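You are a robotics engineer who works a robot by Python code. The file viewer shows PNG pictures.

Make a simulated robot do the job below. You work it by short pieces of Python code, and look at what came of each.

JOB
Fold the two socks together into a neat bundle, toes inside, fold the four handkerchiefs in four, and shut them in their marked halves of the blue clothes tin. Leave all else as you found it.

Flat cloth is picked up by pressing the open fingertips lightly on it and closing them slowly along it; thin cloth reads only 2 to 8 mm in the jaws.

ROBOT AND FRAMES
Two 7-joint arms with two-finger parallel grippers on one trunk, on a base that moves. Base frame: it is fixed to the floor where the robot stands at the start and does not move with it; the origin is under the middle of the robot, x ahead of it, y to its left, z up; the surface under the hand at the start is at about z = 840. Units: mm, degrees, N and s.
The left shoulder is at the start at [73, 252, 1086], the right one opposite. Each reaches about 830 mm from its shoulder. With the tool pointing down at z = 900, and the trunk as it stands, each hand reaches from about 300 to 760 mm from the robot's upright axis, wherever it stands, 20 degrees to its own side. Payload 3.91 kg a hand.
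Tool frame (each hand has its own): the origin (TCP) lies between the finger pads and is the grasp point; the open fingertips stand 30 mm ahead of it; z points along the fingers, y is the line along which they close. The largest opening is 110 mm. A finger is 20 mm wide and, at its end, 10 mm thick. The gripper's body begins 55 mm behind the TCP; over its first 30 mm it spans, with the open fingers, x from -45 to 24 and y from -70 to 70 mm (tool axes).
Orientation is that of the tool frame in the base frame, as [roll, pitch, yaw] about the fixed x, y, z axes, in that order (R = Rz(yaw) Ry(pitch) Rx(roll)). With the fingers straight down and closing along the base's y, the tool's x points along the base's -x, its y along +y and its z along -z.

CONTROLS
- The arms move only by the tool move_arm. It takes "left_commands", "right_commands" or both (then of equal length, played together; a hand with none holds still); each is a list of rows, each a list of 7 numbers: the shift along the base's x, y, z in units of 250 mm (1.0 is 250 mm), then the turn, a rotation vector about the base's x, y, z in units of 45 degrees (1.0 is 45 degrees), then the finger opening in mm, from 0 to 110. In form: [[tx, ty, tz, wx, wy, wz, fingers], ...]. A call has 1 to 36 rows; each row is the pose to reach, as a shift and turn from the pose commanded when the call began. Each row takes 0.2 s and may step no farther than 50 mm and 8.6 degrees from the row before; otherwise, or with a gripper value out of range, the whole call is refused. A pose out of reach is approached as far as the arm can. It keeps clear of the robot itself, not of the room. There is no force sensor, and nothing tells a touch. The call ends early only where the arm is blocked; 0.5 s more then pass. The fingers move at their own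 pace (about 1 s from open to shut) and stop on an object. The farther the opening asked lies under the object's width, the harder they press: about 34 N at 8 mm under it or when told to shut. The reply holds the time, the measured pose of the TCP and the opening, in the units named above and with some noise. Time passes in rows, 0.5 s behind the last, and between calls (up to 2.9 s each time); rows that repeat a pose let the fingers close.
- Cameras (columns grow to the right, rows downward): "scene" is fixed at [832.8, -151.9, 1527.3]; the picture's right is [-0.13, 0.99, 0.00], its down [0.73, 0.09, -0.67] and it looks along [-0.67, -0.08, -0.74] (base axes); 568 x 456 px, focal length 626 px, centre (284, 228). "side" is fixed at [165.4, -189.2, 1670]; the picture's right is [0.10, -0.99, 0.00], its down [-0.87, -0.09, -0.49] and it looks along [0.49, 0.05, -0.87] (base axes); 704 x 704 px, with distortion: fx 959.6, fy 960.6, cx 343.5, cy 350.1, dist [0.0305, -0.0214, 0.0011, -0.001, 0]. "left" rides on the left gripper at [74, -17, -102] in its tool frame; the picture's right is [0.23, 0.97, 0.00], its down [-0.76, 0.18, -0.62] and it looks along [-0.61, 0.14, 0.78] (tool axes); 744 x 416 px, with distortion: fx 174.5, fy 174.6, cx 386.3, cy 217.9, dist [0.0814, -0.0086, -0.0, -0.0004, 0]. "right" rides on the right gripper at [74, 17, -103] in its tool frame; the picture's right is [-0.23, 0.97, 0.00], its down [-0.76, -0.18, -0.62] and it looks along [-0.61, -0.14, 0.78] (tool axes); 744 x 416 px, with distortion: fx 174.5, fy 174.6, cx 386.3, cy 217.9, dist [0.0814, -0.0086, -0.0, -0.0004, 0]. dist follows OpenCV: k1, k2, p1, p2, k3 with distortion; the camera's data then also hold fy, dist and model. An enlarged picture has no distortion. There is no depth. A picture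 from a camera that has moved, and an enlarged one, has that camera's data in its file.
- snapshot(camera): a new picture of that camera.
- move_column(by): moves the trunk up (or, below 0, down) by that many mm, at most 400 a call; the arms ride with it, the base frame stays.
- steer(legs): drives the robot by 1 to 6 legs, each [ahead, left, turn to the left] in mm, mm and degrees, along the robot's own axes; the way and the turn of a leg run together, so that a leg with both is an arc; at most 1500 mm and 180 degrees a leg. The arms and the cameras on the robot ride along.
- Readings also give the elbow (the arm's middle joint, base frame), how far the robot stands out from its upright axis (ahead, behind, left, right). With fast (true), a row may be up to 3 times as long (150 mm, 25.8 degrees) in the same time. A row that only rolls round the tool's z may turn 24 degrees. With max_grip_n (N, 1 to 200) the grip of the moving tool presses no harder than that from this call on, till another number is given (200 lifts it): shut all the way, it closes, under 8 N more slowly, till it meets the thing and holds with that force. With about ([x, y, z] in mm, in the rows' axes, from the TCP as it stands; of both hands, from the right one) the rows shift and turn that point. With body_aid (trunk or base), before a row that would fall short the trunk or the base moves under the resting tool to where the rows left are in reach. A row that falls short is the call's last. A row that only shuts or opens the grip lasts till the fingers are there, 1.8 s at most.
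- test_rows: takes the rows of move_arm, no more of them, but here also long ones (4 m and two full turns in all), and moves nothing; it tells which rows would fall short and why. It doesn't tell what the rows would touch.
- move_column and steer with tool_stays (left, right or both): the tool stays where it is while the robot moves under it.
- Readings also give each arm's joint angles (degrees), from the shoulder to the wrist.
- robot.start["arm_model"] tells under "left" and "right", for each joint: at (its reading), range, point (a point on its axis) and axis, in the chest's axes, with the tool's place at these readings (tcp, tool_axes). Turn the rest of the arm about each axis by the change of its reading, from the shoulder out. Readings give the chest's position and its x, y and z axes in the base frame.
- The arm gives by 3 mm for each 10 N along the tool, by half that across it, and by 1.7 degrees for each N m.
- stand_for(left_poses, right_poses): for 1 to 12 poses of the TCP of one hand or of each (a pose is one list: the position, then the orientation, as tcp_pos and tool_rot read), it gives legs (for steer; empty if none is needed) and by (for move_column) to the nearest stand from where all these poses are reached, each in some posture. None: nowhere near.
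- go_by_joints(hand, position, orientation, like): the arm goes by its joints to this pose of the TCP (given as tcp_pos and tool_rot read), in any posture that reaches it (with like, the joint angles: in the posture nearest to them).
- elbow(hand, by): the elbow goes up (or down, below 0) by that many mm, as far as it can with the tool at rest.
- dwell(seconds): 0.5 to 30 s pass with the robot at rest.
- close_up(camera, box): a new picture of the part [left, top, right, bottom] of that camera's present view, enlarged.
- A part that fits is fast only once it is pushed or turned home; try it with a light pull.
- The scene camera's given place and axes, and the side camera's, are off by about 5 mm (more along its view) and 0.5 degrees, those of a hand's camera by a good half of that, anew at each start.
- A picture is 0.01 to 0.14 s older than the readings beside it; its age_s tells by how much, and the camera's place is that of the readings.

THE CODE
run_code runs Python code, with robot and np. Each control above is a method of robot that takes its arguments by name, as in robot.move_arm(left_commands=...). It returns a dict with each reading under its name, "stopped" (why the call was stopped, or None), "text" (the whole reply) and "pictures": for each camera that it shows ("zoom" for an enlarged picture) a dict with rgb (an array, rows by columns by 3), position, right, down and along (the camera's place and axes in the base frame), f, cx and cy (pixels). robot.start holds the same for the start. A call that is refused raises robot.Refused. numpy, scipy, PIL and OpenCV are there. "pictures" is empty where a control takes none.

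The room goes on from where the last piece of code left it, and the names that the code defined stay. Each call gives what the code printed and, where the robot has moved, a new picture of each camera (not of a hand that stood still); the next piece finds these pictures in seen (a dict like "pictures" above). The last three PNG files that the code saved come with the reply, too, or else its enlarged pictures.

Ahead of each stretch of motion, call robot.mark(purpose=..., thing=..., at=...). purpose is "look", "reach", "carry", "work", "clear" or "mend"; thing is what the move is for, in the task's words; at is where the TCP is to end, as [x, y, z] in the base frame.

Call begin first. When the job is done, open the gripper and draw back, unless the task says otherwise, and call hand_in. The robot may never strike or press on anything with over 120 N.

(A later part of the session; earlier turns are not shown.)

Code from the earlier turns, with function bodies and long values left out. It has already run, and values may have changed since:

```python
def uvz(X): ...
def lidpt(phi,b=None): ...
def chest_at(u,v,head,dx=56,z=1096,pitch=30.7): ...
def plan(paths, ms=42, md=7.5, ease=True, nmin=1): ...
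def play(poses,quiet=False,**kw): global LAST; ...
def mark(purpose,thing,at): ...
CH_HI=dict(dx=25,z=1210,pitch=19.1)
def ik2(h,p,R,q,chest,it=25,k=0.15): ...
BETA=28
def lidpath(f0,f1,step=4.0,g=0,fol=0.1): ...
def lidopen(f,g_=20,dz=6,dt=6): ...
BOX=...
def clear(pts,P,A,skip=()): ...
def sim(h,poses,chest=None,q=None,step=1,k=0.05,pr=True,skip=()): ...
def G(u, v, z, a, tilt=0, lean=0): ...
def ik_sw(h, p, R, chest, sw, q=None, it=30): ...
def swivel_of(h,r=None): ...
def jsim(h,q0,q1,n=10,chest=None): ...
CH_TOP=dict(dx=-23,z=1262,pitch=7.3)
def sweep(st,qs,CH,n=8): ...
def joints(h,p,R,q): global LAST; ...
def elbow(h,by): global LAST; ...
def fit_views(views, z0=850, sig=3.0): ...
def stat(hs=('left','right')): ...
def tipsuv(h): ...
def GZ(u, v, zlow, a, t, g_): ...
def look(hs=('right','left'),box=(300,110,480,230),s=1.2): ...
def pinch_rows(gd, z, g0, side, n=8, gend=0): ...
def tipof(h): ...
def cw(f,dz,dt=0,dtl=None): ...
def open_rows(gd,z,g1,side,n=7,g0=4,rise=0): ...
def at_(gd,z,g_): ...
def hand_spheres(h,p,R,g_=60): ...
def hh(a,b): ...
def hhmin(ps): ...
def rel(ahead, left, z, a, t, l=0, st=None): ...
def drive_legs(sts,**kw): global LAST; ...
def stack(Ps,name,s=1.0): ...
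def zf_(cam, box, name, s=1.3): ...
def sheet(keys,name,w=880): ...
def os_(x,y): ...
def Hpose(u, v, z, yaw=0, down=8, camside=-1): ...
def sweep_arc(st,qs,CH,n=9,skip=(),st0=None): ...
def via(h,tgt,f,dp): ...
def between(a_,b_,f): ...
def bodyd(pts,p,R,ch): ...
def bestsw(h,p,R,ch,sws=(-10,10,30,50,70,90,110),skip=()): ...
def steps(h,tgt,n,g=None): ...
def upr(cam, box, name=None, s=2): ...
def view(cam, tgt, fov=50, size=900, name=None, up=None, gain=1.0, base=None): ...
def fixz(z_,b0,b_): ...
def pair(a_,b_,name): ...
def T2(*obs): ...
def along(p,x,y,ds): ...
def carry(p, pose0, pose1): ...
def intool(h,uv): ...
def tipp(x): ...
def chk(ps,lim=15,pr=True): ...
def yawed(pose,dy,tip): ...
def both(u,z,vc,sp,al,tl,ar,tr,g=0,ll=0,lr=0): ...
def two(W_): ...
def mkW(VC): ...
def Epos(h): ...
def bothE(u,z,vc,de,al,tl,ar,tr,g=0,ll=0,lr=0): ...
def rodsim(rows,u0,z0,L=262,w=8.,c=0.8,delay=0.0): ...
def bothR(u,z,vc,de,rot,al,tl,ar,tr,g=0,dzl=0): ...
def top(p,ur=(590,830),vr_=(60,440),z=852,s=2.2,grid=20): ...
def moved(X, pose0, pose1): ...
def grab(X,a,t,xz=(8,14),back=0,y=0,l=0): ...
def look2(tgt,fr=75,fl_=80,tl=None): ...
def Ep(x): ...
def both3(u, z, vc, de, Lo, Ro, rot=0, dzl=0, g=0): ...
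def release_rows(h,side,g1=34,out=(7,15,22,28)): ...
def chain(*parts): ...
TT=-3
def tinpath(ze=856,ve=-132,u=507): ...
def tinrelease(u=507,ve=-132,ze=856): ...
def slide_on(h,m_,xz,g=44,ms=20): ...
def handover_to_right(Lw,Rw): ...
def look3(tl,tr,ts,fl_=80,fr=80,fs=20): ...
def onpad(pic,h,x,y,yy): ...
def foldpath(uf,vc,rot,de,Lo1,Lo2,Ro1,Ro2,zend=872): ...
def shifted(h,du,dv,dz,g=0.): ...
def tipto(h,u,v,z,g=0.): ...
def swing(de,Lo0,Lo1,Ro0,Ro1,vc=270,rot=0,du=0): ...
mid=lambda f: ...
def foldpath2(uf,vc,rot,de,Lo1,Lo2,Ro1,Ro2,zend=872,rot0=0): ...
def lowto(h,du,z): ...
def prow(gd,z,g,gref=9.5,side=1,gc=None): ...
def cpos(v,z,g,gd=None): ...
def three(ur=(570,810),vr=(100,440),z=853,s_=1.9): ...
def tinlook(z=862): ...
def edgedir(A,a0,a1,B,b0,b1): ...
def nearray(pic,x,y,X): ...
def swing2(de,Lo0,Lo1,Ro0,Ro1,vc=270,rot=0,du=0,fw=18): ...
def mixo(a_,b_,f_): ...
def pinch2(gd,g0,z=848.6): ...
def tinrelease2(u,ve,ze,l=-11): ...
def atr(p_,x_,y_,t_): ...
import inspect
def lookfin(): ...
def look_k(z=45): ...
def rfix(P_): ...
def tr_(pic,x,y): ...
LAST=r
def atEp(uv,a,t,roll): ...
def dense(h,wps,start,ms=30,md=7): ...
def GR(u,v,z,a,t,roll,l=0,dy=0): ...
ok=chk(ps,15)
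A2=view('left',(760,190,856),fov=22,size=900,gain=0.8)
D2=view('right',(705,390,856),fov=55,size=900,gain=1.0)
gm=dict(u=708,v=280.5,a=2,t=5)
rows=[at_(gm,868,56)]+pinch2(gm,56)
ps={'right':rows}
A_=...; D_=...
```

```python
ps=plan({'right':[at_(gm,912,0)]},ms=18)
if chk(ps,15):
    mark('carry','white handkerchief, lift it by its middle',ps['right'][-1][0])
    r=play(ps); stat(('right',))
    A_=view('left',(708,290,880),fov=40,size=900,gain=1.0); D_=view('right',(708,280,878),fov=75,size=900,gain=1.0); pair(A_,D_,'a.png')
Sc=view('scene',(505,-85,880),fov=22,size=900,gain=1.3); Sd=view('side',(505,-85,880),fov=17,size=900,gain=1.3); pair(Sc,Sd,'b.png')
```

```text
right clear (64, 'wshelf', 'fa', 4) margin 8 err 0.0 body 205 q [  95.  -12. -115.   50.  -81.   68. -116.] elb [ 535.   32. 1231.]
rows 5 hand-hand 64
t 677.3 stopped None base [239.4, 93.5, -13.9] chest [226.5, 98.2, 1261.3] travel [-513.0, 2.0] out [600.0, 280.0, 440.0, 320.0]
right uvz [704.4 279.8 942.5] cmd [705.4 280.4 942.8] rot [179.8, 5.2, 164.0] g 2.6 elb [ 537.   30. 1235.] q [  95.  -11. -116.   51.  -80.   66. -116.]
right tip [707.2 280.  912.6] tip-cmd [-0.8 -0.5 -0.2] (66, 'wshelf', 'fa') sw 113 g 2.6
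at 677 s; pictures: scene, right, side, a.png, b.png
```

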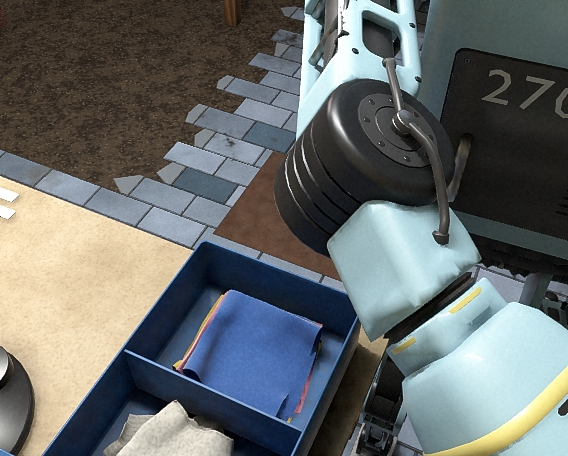

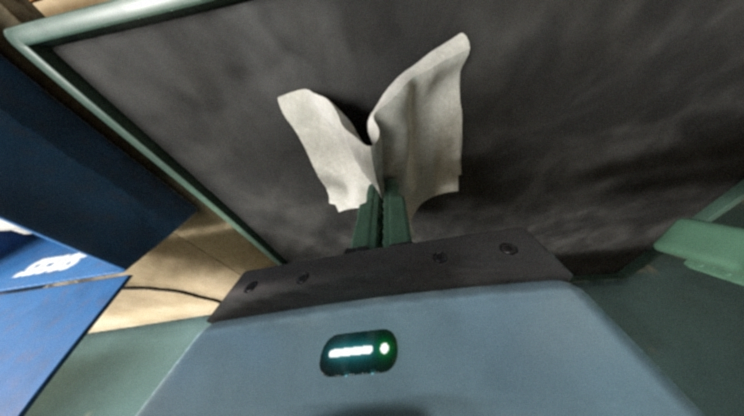

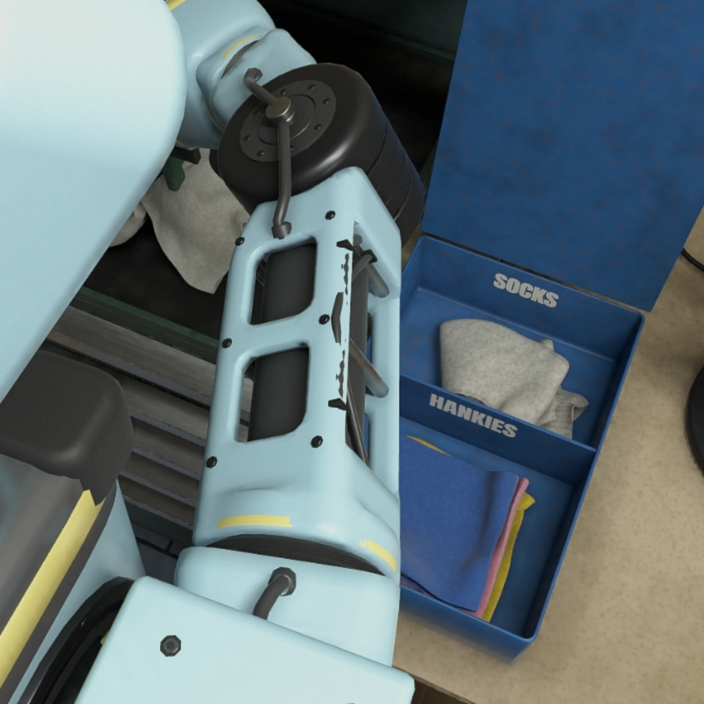

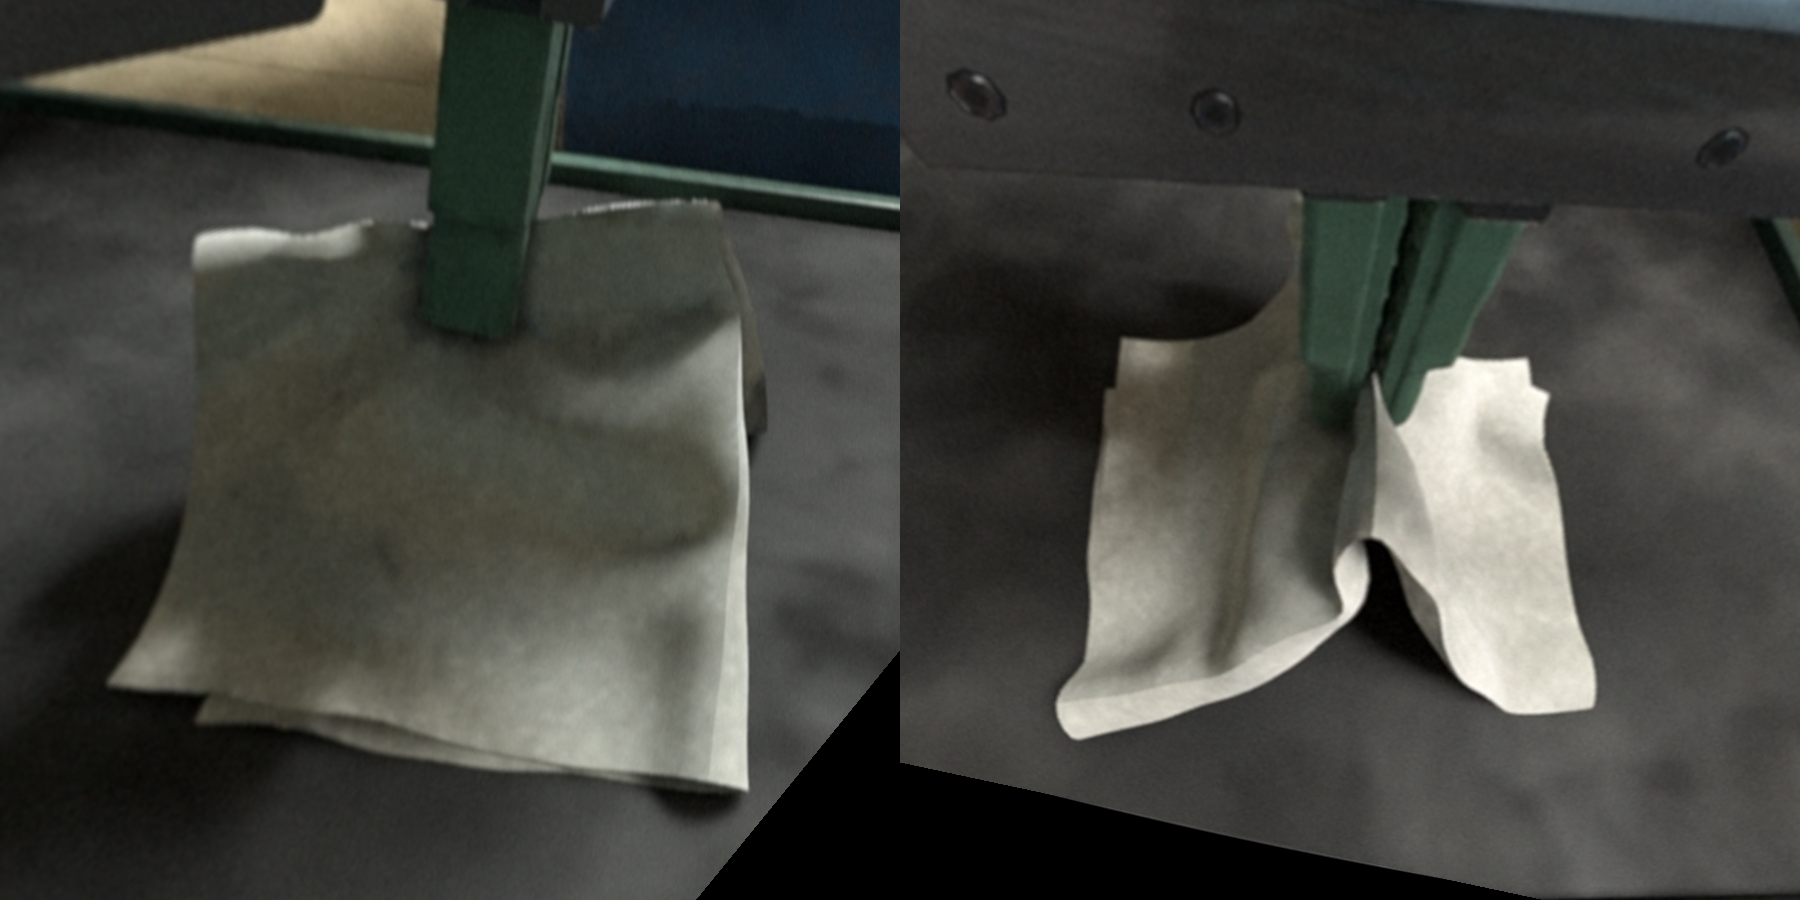

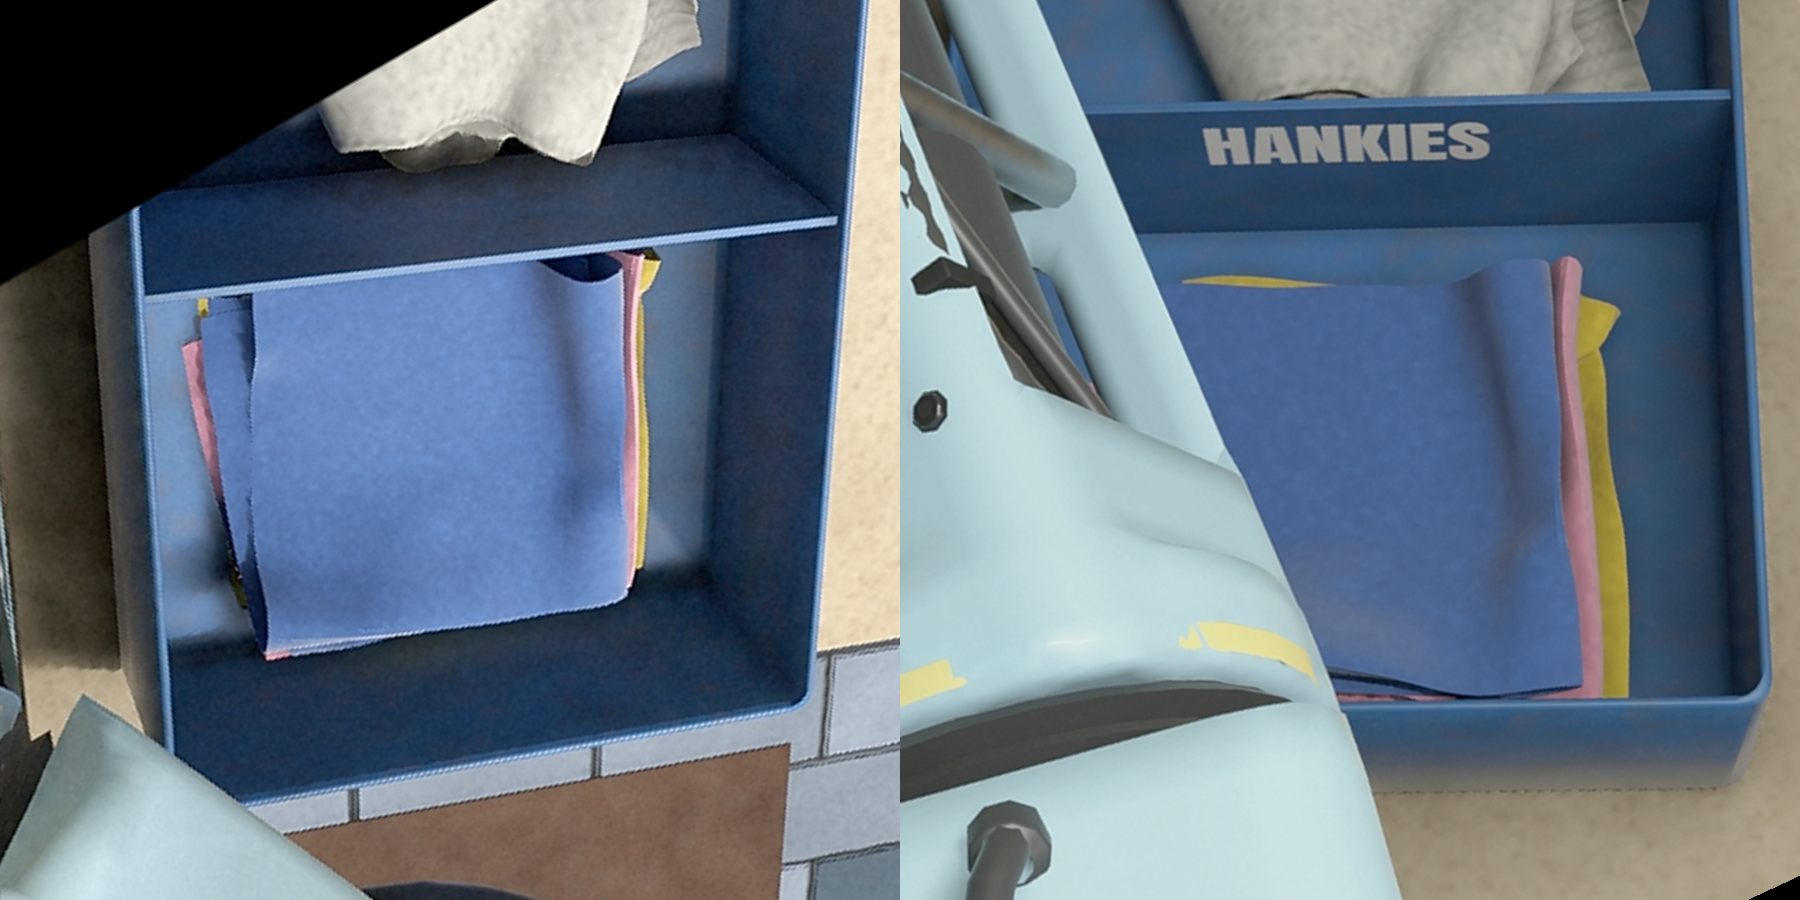

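```python
for nm,a,b in [('blue far crease',(620,268),(648,262)),('blue near crease',(628,595),(682,688)),('pink far',(643,255),(678,262)),('yellow far',(660,262),(720,312)),('divider end',(836,220),(829,96)),('rim corner',(808,700),(862,695))]:
    print(nm,T2((Sc,*a),(Sd,*b)))
ze=893; ve=-124
WP=[(*G(700,260,960,1,3),0),(*G(668,240,995,0,0),0),(*G(595,185,1005,0,TT),0),(*G(513,100,1006,0,TT),0),(*G(505,40,1002,0,TT),0),(*G(505,-15,985,0,TT),0),(*G(505,-54,ze+50,0,TT),0),(*G(505,-88,ze+16,0,TT),0),(*G(505,ve,ze,0,TT),0)]
ps=plan({'right':WP},ms=21); print(chk(ps,15))
q=sim('right',ps['right'],step=3); q=sim('right',tinrelease2(505,ve,ze),q=q,step=2)
```

```text
blue far crease (array([ 561.3, -142.1,  879.5]), [0.6, 0.6])
blue near crease (array([ 436.7, -149.5,  876.6]), [1.6, 1.6])
pink far (array([ 563. , -151.1,  875.5]), [1.0, 1.0])
yellow far (array([ 553.4, -163.3,  860.7]), [1.1, 1.1])
divider end (array([ 588.9, -192.2,  927.3]), [1.4, 1.4])
rim corner (array([ 419.1, -193.2,  931.9]), [1.7, 1.7])
right clear (61, 'wshelf', 'fa', 1) margin 10 err 0.0 body 126 q [ 108.   65. -134.  129. -106.   62. -110.] elb [ 405. -366. 1269.]
rows 29 hand-hand 69
True
[704. 276. 953.] e 0.0 mg 13 body 212 (63, 'wshelf', 'fa') q [  96.  -10. -115.   52.  -79.   68. -116.] elb [ 538.   25. 1241.]
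[ 686.  252. 1004.] e 0.0 mg 20 body 218 (70, 'wshelf', 'fa') q [ 103.   -3. -113.   65.  -76.   71. -111.] elb [ 549.  -14. 1282.]
[ 643.  221. 1029.] e 0.0 mg 27 body 228 (106, 'wshelf', 'fa') q [ 108.    4. -112.   82.  -75.   72. -103.] elb [ 552.  -59. 1310.]
[ 595.  183. 1035.] e 0.0 mg 35 body 225 (125, 'fan', 'ua') q [ 111.   12. -112.   97.  -75.   70.  -96.] elb [ 550. -103. 1327.]
[ 552.  139. 1036.] e 0.0 mg 32 body 179 (110, 'fan', 'ua') q [ 114.   19. -114.  112.  -78.   67.  -89.] elb [ 542. -147. 1340.]
[ 514.   92. 1035.] e 0.0 mg 19 body 138 (107, 'fan', 'ua') q [ 117.   27. -117.  125.  -82.   66.  -84.] elb [ 528. -191. 1348.]
[ 507.   32. 1029.] e 0.0 mg 13 body 127 (120, 'fan', 'ua') q [ 118.   38. -121.  131.  -86.   66.  -88.] elb [ 502. -250. 1344.]
[ 507.  -24. 1006.] e 0.0 mg 10 body 132 (106, 'fan', 'fa') q [ 118.   48. -127.  134.  -92.   66.  -95.] elb [ 471. -300. 1326.]
[507. -66. 961.] e 0.0 mg 11 body 153 (107, 'fan', 'fa') q [ 113.   55. -132.  133. -100.   63. -100.] elb [ 449. -329. 1297.]
[ 507. -116.  927.] e 0.0 mg 13 body 185 (78, 'tin', 'hand') q [ 109.   64. -134.  130. -105.   62. -108.] elb [ 413. -361. 1273.]
[ 507. -124.  923.] e 0.0 mg 13 body 191 (74, 'tin', 'hand') q [ 108.   65. -134.  129. -106.   62. -110.] elb [ 405. -366. 1269.]
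right worst (61, 'wshelf', 'fa', 1) margin 10 err 0.0 body 126
[ 507. -130.  923.] e 0.0 mg 14 body 202 (71, 'tin', 'hand') q [ 108.   70. -133.  128. -103.   59. -117.] elb [ 381. -380. 1263.]
[ 507. -141.  923.] e 0.0 mg 15 body 218 (66, 'tin', 'hand') q [ 107.   76. -132.  127.  -99.   56. -126.] elb [ 353. -394. 1257.]
[ 507. -153.  930.] e 0.0 mg 17 body 227 (75, 'tin', 'hand') q [ 108.   78. -130.  127.  -97.   58. -129.] elb [ 338. -399. 1256.]
[ 507. -158.  961.] e 0.0 mg 15 body 225 (89, 'fan', 'fa') q [ 111.   81. -128.  129.  -96.   65. -128.] elb [ 327. -403. 1259.]
[ 511. -110. 1013.] e 0.0 mg 9 body 177 (116, 'fan', 'fa') q [ 116.   69. -123.  135.  -93.   75. -112.] elb [ 388. -375. 1290.]
[ 515.  -86. 1023.] e 0.0 mg 10 body 164 (110, 'fan', 'fa') q [ 116.   64. -121.  134.  -91.   75. -108.] elb [ 411. -359. 1299.]
right worst (65, 'tin', 'hand', 1) margin 9 err 0.0 body 164
at 677 s; pictures: none, as the robot has not moved
```

```python
ze=892; ve=-122
WP=[(*G(700,260,960,1,3),0),(*G(668,240,995,0,0),0),(*G(595,185,1003,0,TT),0),(*G(513,100,1002,0,TT),0),(*G(504,40,997,0,TT),0),(*G(504,-15,980,0,TT),0),(*G(504,-53,ze+50,0,TT),0),(*G(504,-86,ze+16,0,TT),0),(*G(504,ve,ze,0,TT),0)]
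ps=plan({'right':WP},ms=21)
if chk(ps,15):
    mark('carry','white handkerchief, into the HANKIES half',WP[-1][0])
    r=play(ps); stat(('right',))
    Sc=view('scene',(505,-85,880),fov=22,size=900,gain=1.3); Rv=view('right',(505,-75,880),fov=85,size=900,gain=1.2); pair(Sc,Rv,'b.png')
```

```text
right clear (61, 'wshelf', 'fa', 1) margin 10 err 0.0 body 126 q [ 108.   65. -134.  129. -106.   62. -109.] elb [ 407. -365. 1269.]
rows 29 hand-hand 69
t 683.6 stopped None base [239.4, 93.5, -13.9] chest [227.0, 98.2, 1260.9] travel [-513.0, 2.0] out [600.0, 280.0, 440.0, 620.0]
right uvz [ 504.7 -122.5  921.2] cmd [ 505.6 -122.   922. ] rot [179.8, -2.8, 161.9] g 2.6 elb [ 394. -373. 1247.] q [  99.   68. -123.  130. -108.   67. -111.]
right tip [ 503.2 -122.4  891.2] tip-cmd [-0.8 -0.4 -0.8] (72, 'tin', 'hand') sw 107 g 2.6
at 684 s; pictures: scene, right, side, b.png
```

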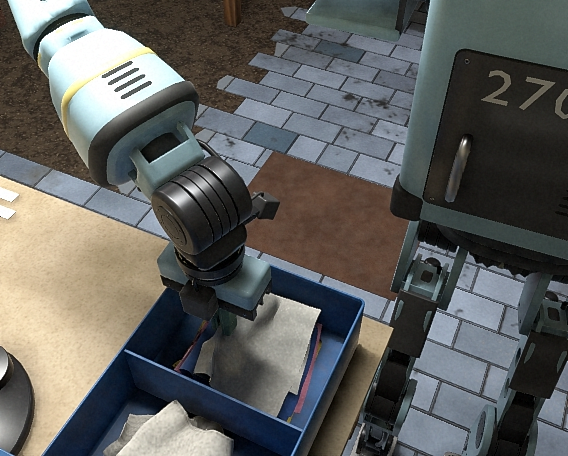

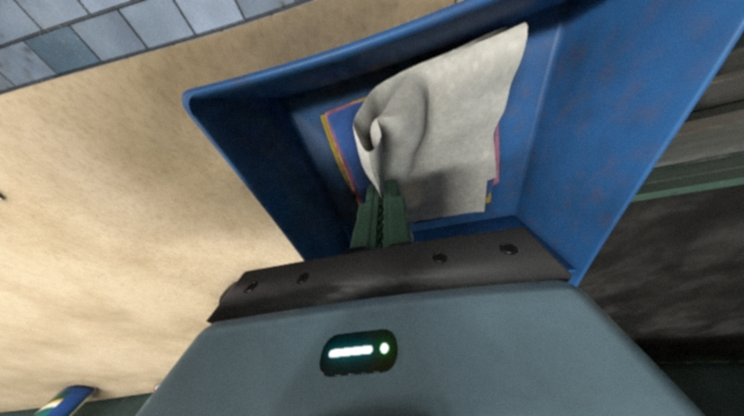

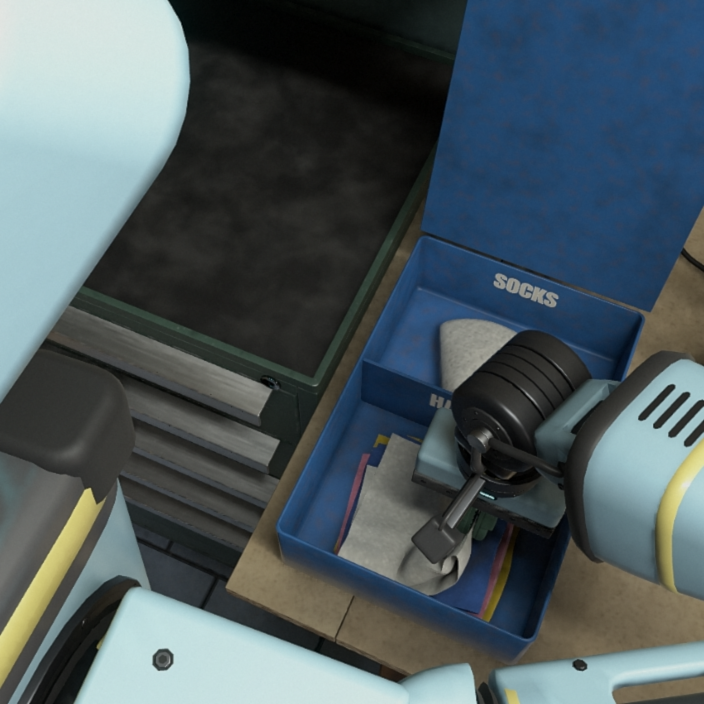

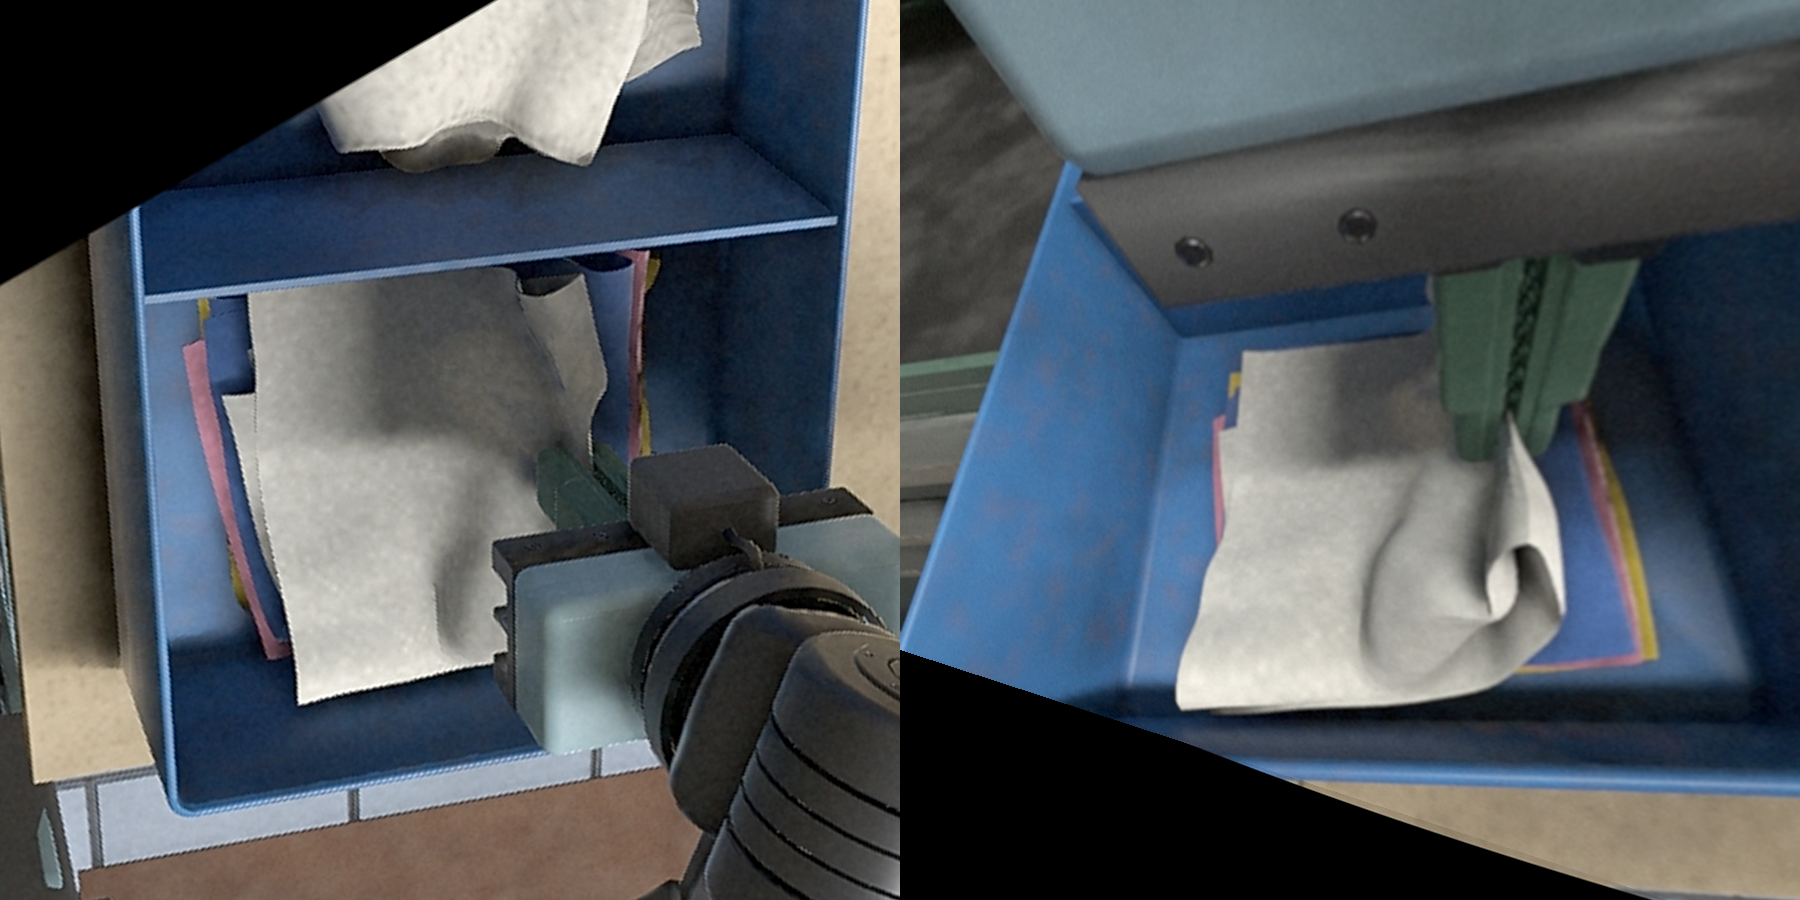

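```python
ps={'right':tinrelease2(504,ve,ze)}
if chk(ps,15):
    mark('clear','white handkerchief, let go in the tin',ps['right'][-1][0])
    r=play(ps); stat(('right',))
    Sc=view('scene',(505,-85,880),fov=22,size=900,gain=1.3); Rv=view('right',(505,-85,880),fov=65,size=900,gain=1.2); pair(Sc,Rv,'b.png'); tinlook(885)
```

```text
right clear (64, 'tin', 'hand', 1) margin 9 err 0.0 body 162 q [ 110.   65. -114.  135.  -92.   78. -107.] elb [ 410. -362. 1282.]
rows 10 hand-hand 457
t 686.6 stopped None base [239.4, 93.5, -13.9] chest [227.1, 98.1, 1260.8] travel [-513.0, 2.0] out [600.0, 280.0, 440.0, 610.0]
right uvz [ 512.8  -84.6 1022. ] cmd [ 513.6  -84.  1022. ] rot [179.8, -2.9, 162.0] g 35.5 elb [ 409. -364. 1282.] q [ 110.   65. -114.  135.  -92.   78. -107.]
right tip [511.3 -84.5 992. ] tip-cmd [-0.7 -0.5  0. ] (112, 'fan', 'fa') sw 101 g 35.5
at 687 s; pictures: scene, right, side, b.png, t.png
```

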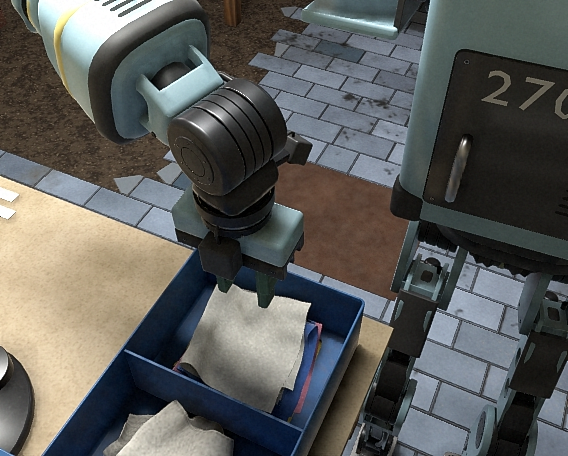

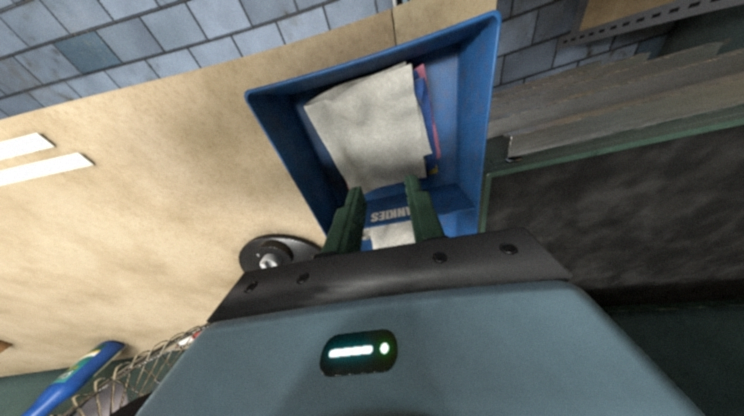

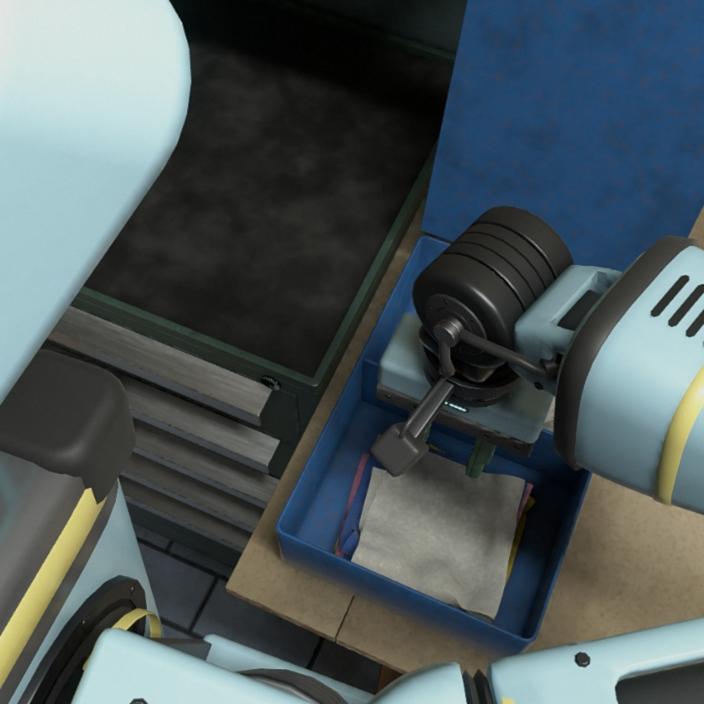

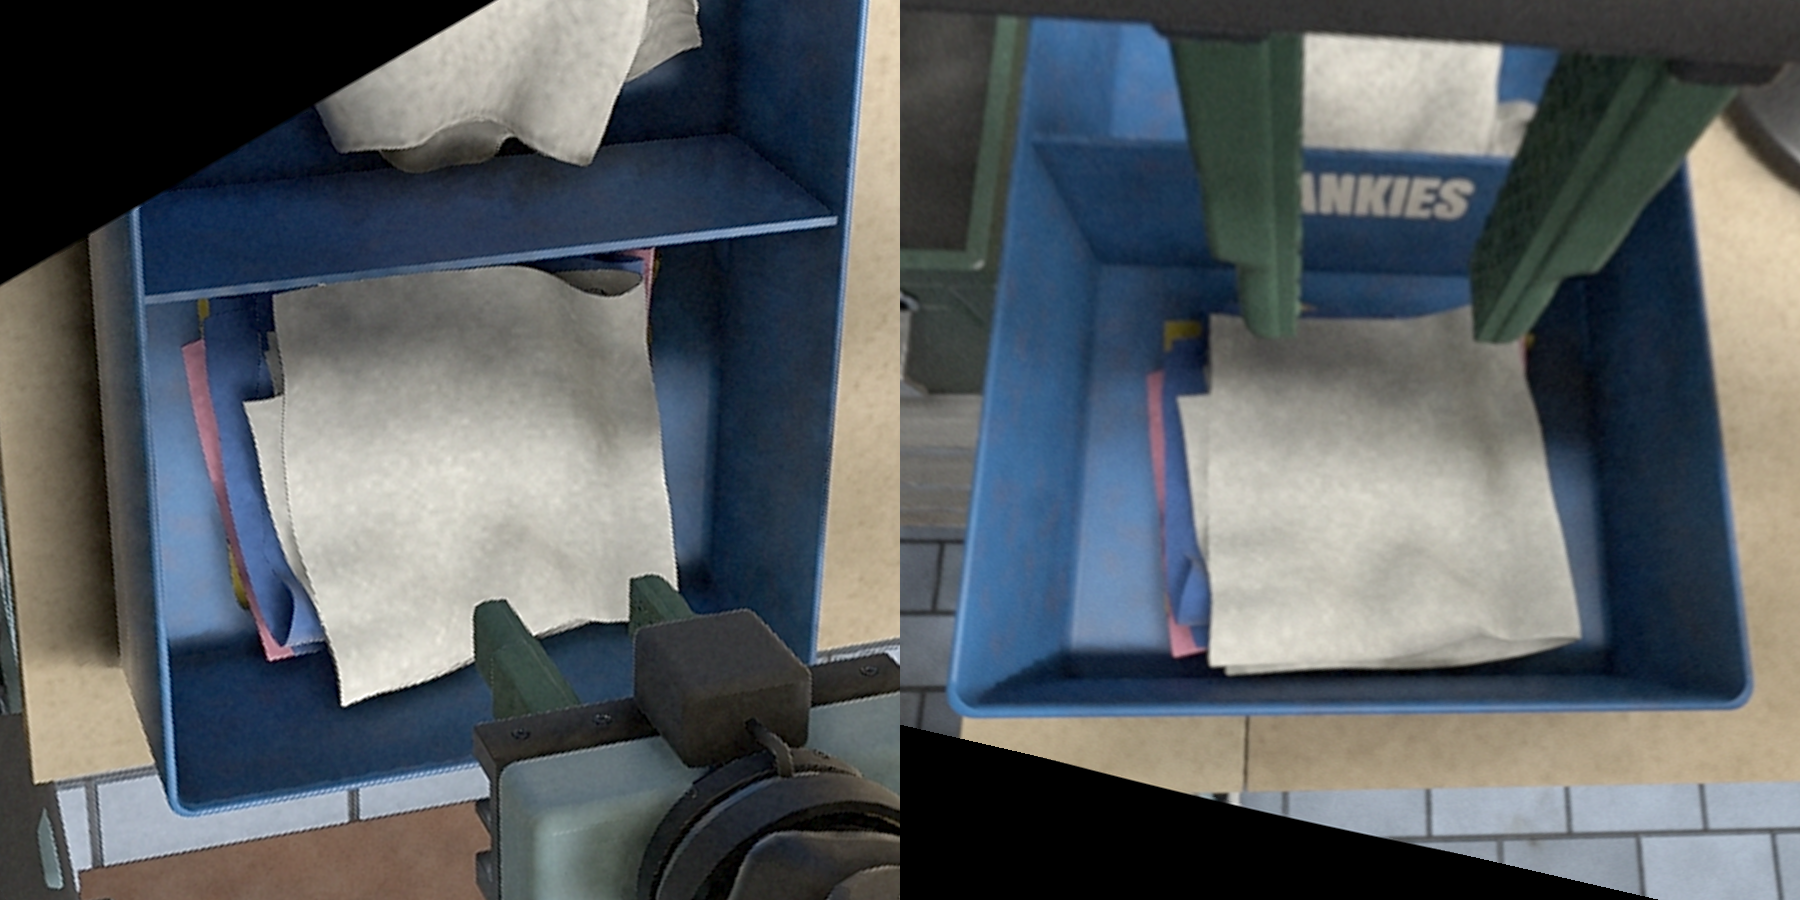

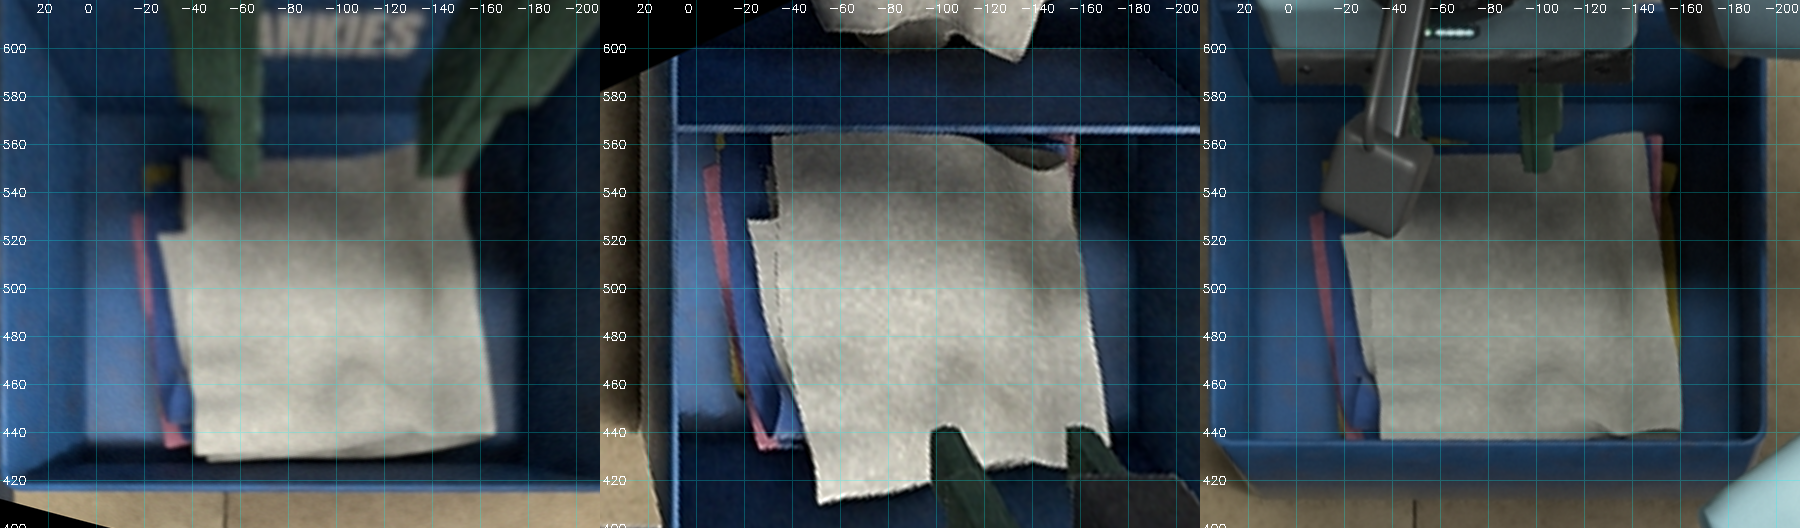

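```python
for nm,a,b in [('near-left',(343,707),(310,665)),('step',(245,403),(278,397)),('far-left',(273,293),(310,315))]:
    print(nm,T2((Sc,*a),(Rv,*b)))
Sd=view('side',(505,-85,880),fov=17,size=900,gain=1.3); Rv2=view('right',(450,-60,890),fov=35,size=900,gain=1.2); pair(Sd,Rv2,'a.png')
print(BOX)
```

```text
near-left (array([431.5, -40.9, 906.9]), [0.7, 0.7])
step (array([526.5, -20.5, 869.9]), [0.5, 0.5])
far-left (array([561.7, -30.9, 867.3]), [0.1, 0.1])
{'wshelf': ([808, -110, 1160], [1045, 800, 1190]), 'tin': ([412, -198, 840], [735, 25, 930]), 'table': ([378, -2500, 700], [1045, 55, 840]), 'cab': ([555, 60, 0], [1045, 690, 858]), 'fan': ([655, -520, 840], [800, -235, 1240]), 'wall': ([1045, -2500, 0], [1200, 1200, 2500]), 'lid0': ([np.float64(717.0), -200, 930], [np.float64(745.0), 24, 970]), 'lid1': ([np.float64(726.2347276450225), -200, 970], [np.float64(754.2347276450225), 24, 1010]), 'lid2': ([np.float64(735.4694552900451), -200, 1010], [np.float64(763.4694552900451), 24, 1050]), 'lid3': ([np.float64(744.7041829350676), -200, 1050], [np.float64(772.7041829350676), 24, 1090]), 'lid4': ([np.float64(753.9389105800901), -200, 1090], [np.float64(781.9389105800901), 24, 1130]), 'lid5': ([np.float64(763.1736382251127), -200, 1130], [np.float64(791.1736382251127), 24, 1170]), 'lid6': ([np.float64(772.4083658701352), -200, 1170], [np.float64(800.4083658701352), 24, 1210]), 'lid7': ([np.float64(781.6430935151577), -200, 1210], [np.float64(844.6430935151577), 24, 1250]), 'rpost': ([450, 650, 0], [497, 700, 1800]), 'rb2': ([-560, 650, 600], [495, 1060, 760]), 'rb3': ([-560, 650, 1100], [495, 1060, 1190]), 'rb4': ([-560, 650, 1600], [495, 1060, 1700])}
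at 687 s; pictures: a.png
```

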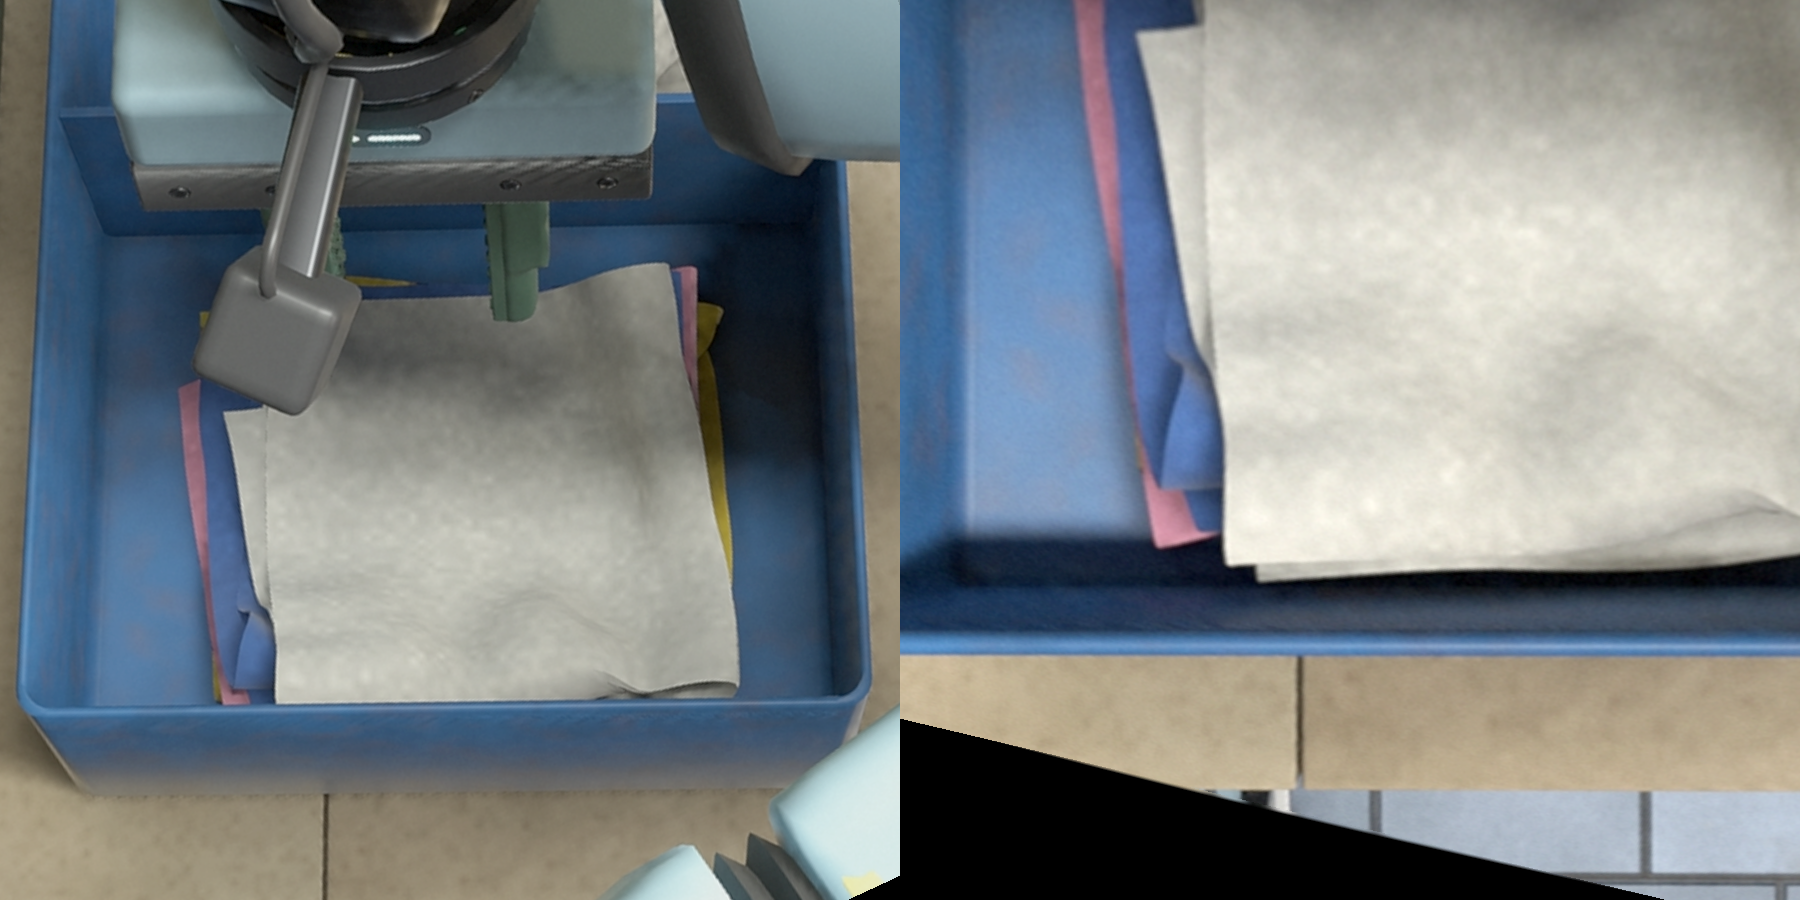

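```python
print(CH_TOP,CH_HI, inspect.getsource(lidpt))
LP=[lidopen(102.4)]+lidpath(102.4,0,step=8)
p,R,_=LP[0]; APP=(p-R.as_matrix()[:,2]*70,R,20)
print(uvz(APP[0]),uvz(p))
def evalstand(st,CH,beta,sws=(20,40,60,80,100)):
    global BETA
    old=BETA; BETA=beta
    LP=[lidopen(102.4)]+lidpath(102.4,0,step=12); p,R,_=LP[0]; LP=[(p-R.as_matrix()[:,2]*70,R,20)]+LP; BETA=old
    ch=chest_at(*st,**CH); res=[]
    for sw in sws:
        q,e,mg,pts=ik_sw('left',LP[0][0],LP[0][1],ch,sw,np.array([100,20,-60,60,80,-70,0.]),it=60)
        if e>2 or mg<0: continue
        q0=q.copy(); w_=(999,);mm=99;ee=0;bb=999
        for i,x in enumerate(LP):
            q,e,mg,d,pts=ik2('left',x[0],x[1],q,ch,it=14,k=0.05); c=clear(pts,x[0],x[1].as_matrix(),skip=[f'lid{k}' for k in range(8)]+['tin'])
            w_=min(w_,c+(i,)); mm=min(mm,mg); ee=max(ee,e); bb=min(bb,d)
        res.append((sw,round(mm),round(ee,1),round(bb),w_,q0.round(0).astype(int).tolist(),q.round(0).astype(int).tolist()))
    return res
for st,CH,b in [((215,215,-62),CH_HI,28),((215,215,-62),CH_TOP,28),((198,163.5,-50),CH_TOP,28),((198,163.5,-62),CH_TOP,28),((198,163.5,-13.9),CH_TOP,50)]:
    print(st,CH,b)
    for x in evalstand(st,CH,b): print('   ',x)
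```

```text
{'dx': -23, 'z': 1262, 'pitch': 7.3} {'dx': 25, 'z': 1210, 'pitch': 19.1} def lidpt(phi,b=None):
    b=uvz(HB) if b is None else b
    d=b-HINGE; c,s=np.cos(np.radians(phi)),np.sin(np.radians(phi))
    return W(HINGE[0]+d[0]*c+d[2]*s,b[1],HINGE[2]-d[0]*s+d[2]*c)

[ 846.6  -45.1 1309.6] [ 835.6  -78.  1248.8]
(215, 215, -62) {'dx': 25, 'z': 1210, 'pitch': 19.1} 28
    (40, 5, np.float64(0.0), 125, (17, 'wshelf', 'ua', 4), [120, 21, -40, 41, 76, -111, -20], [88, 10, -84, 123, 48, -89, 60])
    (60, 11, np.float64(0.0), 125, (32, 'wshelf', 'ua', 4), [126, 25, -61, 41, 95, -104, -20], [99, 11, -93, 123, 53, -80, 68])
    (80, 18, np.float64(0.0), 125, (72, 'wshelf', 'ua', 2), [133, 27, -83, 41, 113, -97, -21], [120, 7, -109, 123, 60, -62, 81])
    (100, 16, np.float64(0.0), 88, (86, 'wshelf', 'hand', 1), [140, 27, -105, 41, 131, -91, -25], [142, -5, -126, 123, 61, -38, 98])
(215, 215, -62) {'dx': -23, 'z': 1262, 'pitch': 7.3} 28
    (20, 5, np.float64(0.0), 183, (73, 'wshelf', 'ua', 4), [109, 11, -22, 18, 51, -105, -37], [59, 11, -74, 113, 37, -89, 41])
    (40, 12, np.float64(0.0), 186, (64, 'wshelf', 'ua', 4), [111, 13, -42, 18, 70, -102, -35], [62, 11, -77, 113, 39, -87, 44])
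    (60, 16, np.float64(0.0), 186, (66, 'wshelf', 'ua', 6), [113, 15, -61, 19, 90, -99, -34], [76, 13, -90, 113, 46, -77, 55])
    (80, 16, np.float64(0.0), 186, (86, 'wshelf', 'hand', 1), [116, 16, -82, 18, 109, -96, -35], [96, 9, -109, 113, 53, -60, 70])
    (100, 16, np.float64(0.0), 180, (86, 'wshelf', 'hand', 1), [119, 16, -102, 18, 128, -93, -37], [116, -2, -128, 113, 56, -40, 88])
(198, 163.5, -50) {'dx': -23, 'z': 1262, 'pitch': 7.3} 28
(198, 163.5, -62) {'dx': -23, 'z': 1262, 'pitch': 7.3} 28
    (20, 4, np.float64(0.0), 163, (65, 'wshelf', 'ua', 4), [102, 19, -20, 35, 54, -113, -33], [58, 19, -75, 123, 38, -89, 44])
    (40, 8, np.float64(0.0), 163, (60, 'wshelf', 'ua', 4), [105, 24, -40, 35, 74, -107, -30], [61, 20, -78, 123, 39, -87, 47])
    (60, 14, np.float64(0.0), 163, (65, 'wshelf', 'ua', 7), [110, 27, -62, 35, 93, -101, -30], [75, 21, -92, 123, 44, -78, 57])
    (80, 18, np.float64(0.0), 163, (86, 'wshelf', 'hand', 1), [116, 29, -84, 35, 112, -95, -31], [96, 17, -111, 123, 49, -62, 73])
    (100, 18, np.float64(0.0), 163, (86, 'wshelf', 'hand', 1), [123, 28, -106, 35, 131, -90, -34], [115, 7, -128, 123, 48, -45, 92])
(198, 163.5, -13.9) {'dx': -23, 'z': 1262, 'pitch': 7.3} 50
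at 687 s; pictures: none, as the robot has not moved
```

```python
Sc=view('scene',(330,130,200),fov=30,size=900,gain=1.6); Sd=view('side',(400,60,200),fov=30,size=900,gain=1.6); pair(Sc,Sd,'a.png')
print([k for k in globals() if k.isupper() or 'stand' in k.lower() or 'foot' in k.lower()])
print(LAST['text'])
```

```text
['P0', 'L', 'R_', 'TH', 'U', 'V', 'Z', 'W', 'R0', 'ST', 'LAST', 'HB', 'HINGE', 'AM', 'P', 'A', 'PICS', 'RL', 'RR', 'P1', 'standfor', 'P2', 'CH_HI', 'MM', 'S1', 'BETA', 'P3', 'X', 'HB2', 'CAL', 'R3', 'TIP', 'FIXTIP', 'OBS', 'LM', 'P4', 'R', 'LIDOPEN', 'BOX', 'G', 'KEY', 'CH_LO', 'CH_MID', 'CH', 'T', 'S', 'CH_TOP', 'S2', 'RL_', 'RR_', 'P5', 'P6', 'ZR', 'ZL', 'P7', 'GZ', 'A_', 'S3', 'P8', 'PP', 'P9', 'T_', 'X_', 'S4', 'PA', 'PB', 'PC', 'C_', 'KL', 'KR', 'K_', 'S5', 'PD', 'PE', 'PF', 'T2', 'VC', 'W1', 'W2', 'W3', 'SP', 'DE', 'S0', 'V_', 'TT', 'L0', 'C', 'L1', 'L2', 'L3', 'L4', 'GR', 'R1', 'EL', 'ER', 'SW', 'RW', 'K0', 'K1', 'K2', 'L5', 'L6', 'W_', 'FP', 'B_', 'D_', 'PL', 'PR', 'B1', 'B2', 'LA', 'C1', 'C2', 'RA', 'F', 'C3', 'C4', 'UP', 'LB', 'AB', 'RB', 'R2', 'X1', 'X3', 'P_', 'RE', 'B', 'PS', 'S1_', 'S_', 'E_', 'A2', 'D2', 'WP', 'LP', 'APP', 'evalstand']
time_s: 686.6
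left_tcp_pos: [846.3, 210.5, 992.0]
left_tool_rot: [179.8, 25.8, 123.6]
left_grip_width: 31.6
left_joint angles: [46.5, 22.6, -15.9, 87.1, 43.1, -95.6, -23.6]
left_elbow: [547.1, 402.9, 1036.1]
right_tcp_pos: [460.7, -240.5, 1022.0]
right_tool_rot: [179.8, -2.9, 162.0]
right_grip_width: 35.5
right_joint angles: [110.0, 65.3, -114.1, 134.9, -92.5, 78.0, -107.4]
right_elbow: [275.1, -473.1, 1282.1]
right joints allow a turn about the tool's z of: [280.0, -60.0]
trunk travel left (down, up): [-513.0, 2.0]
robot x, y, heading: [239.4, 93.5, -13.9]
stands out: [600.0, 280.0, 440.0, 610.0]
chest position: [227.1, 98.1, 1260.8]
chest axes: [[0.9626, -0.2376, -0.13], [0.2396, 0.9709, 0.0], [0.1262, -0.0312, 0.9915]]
at 687 s; pictures: a.png
```

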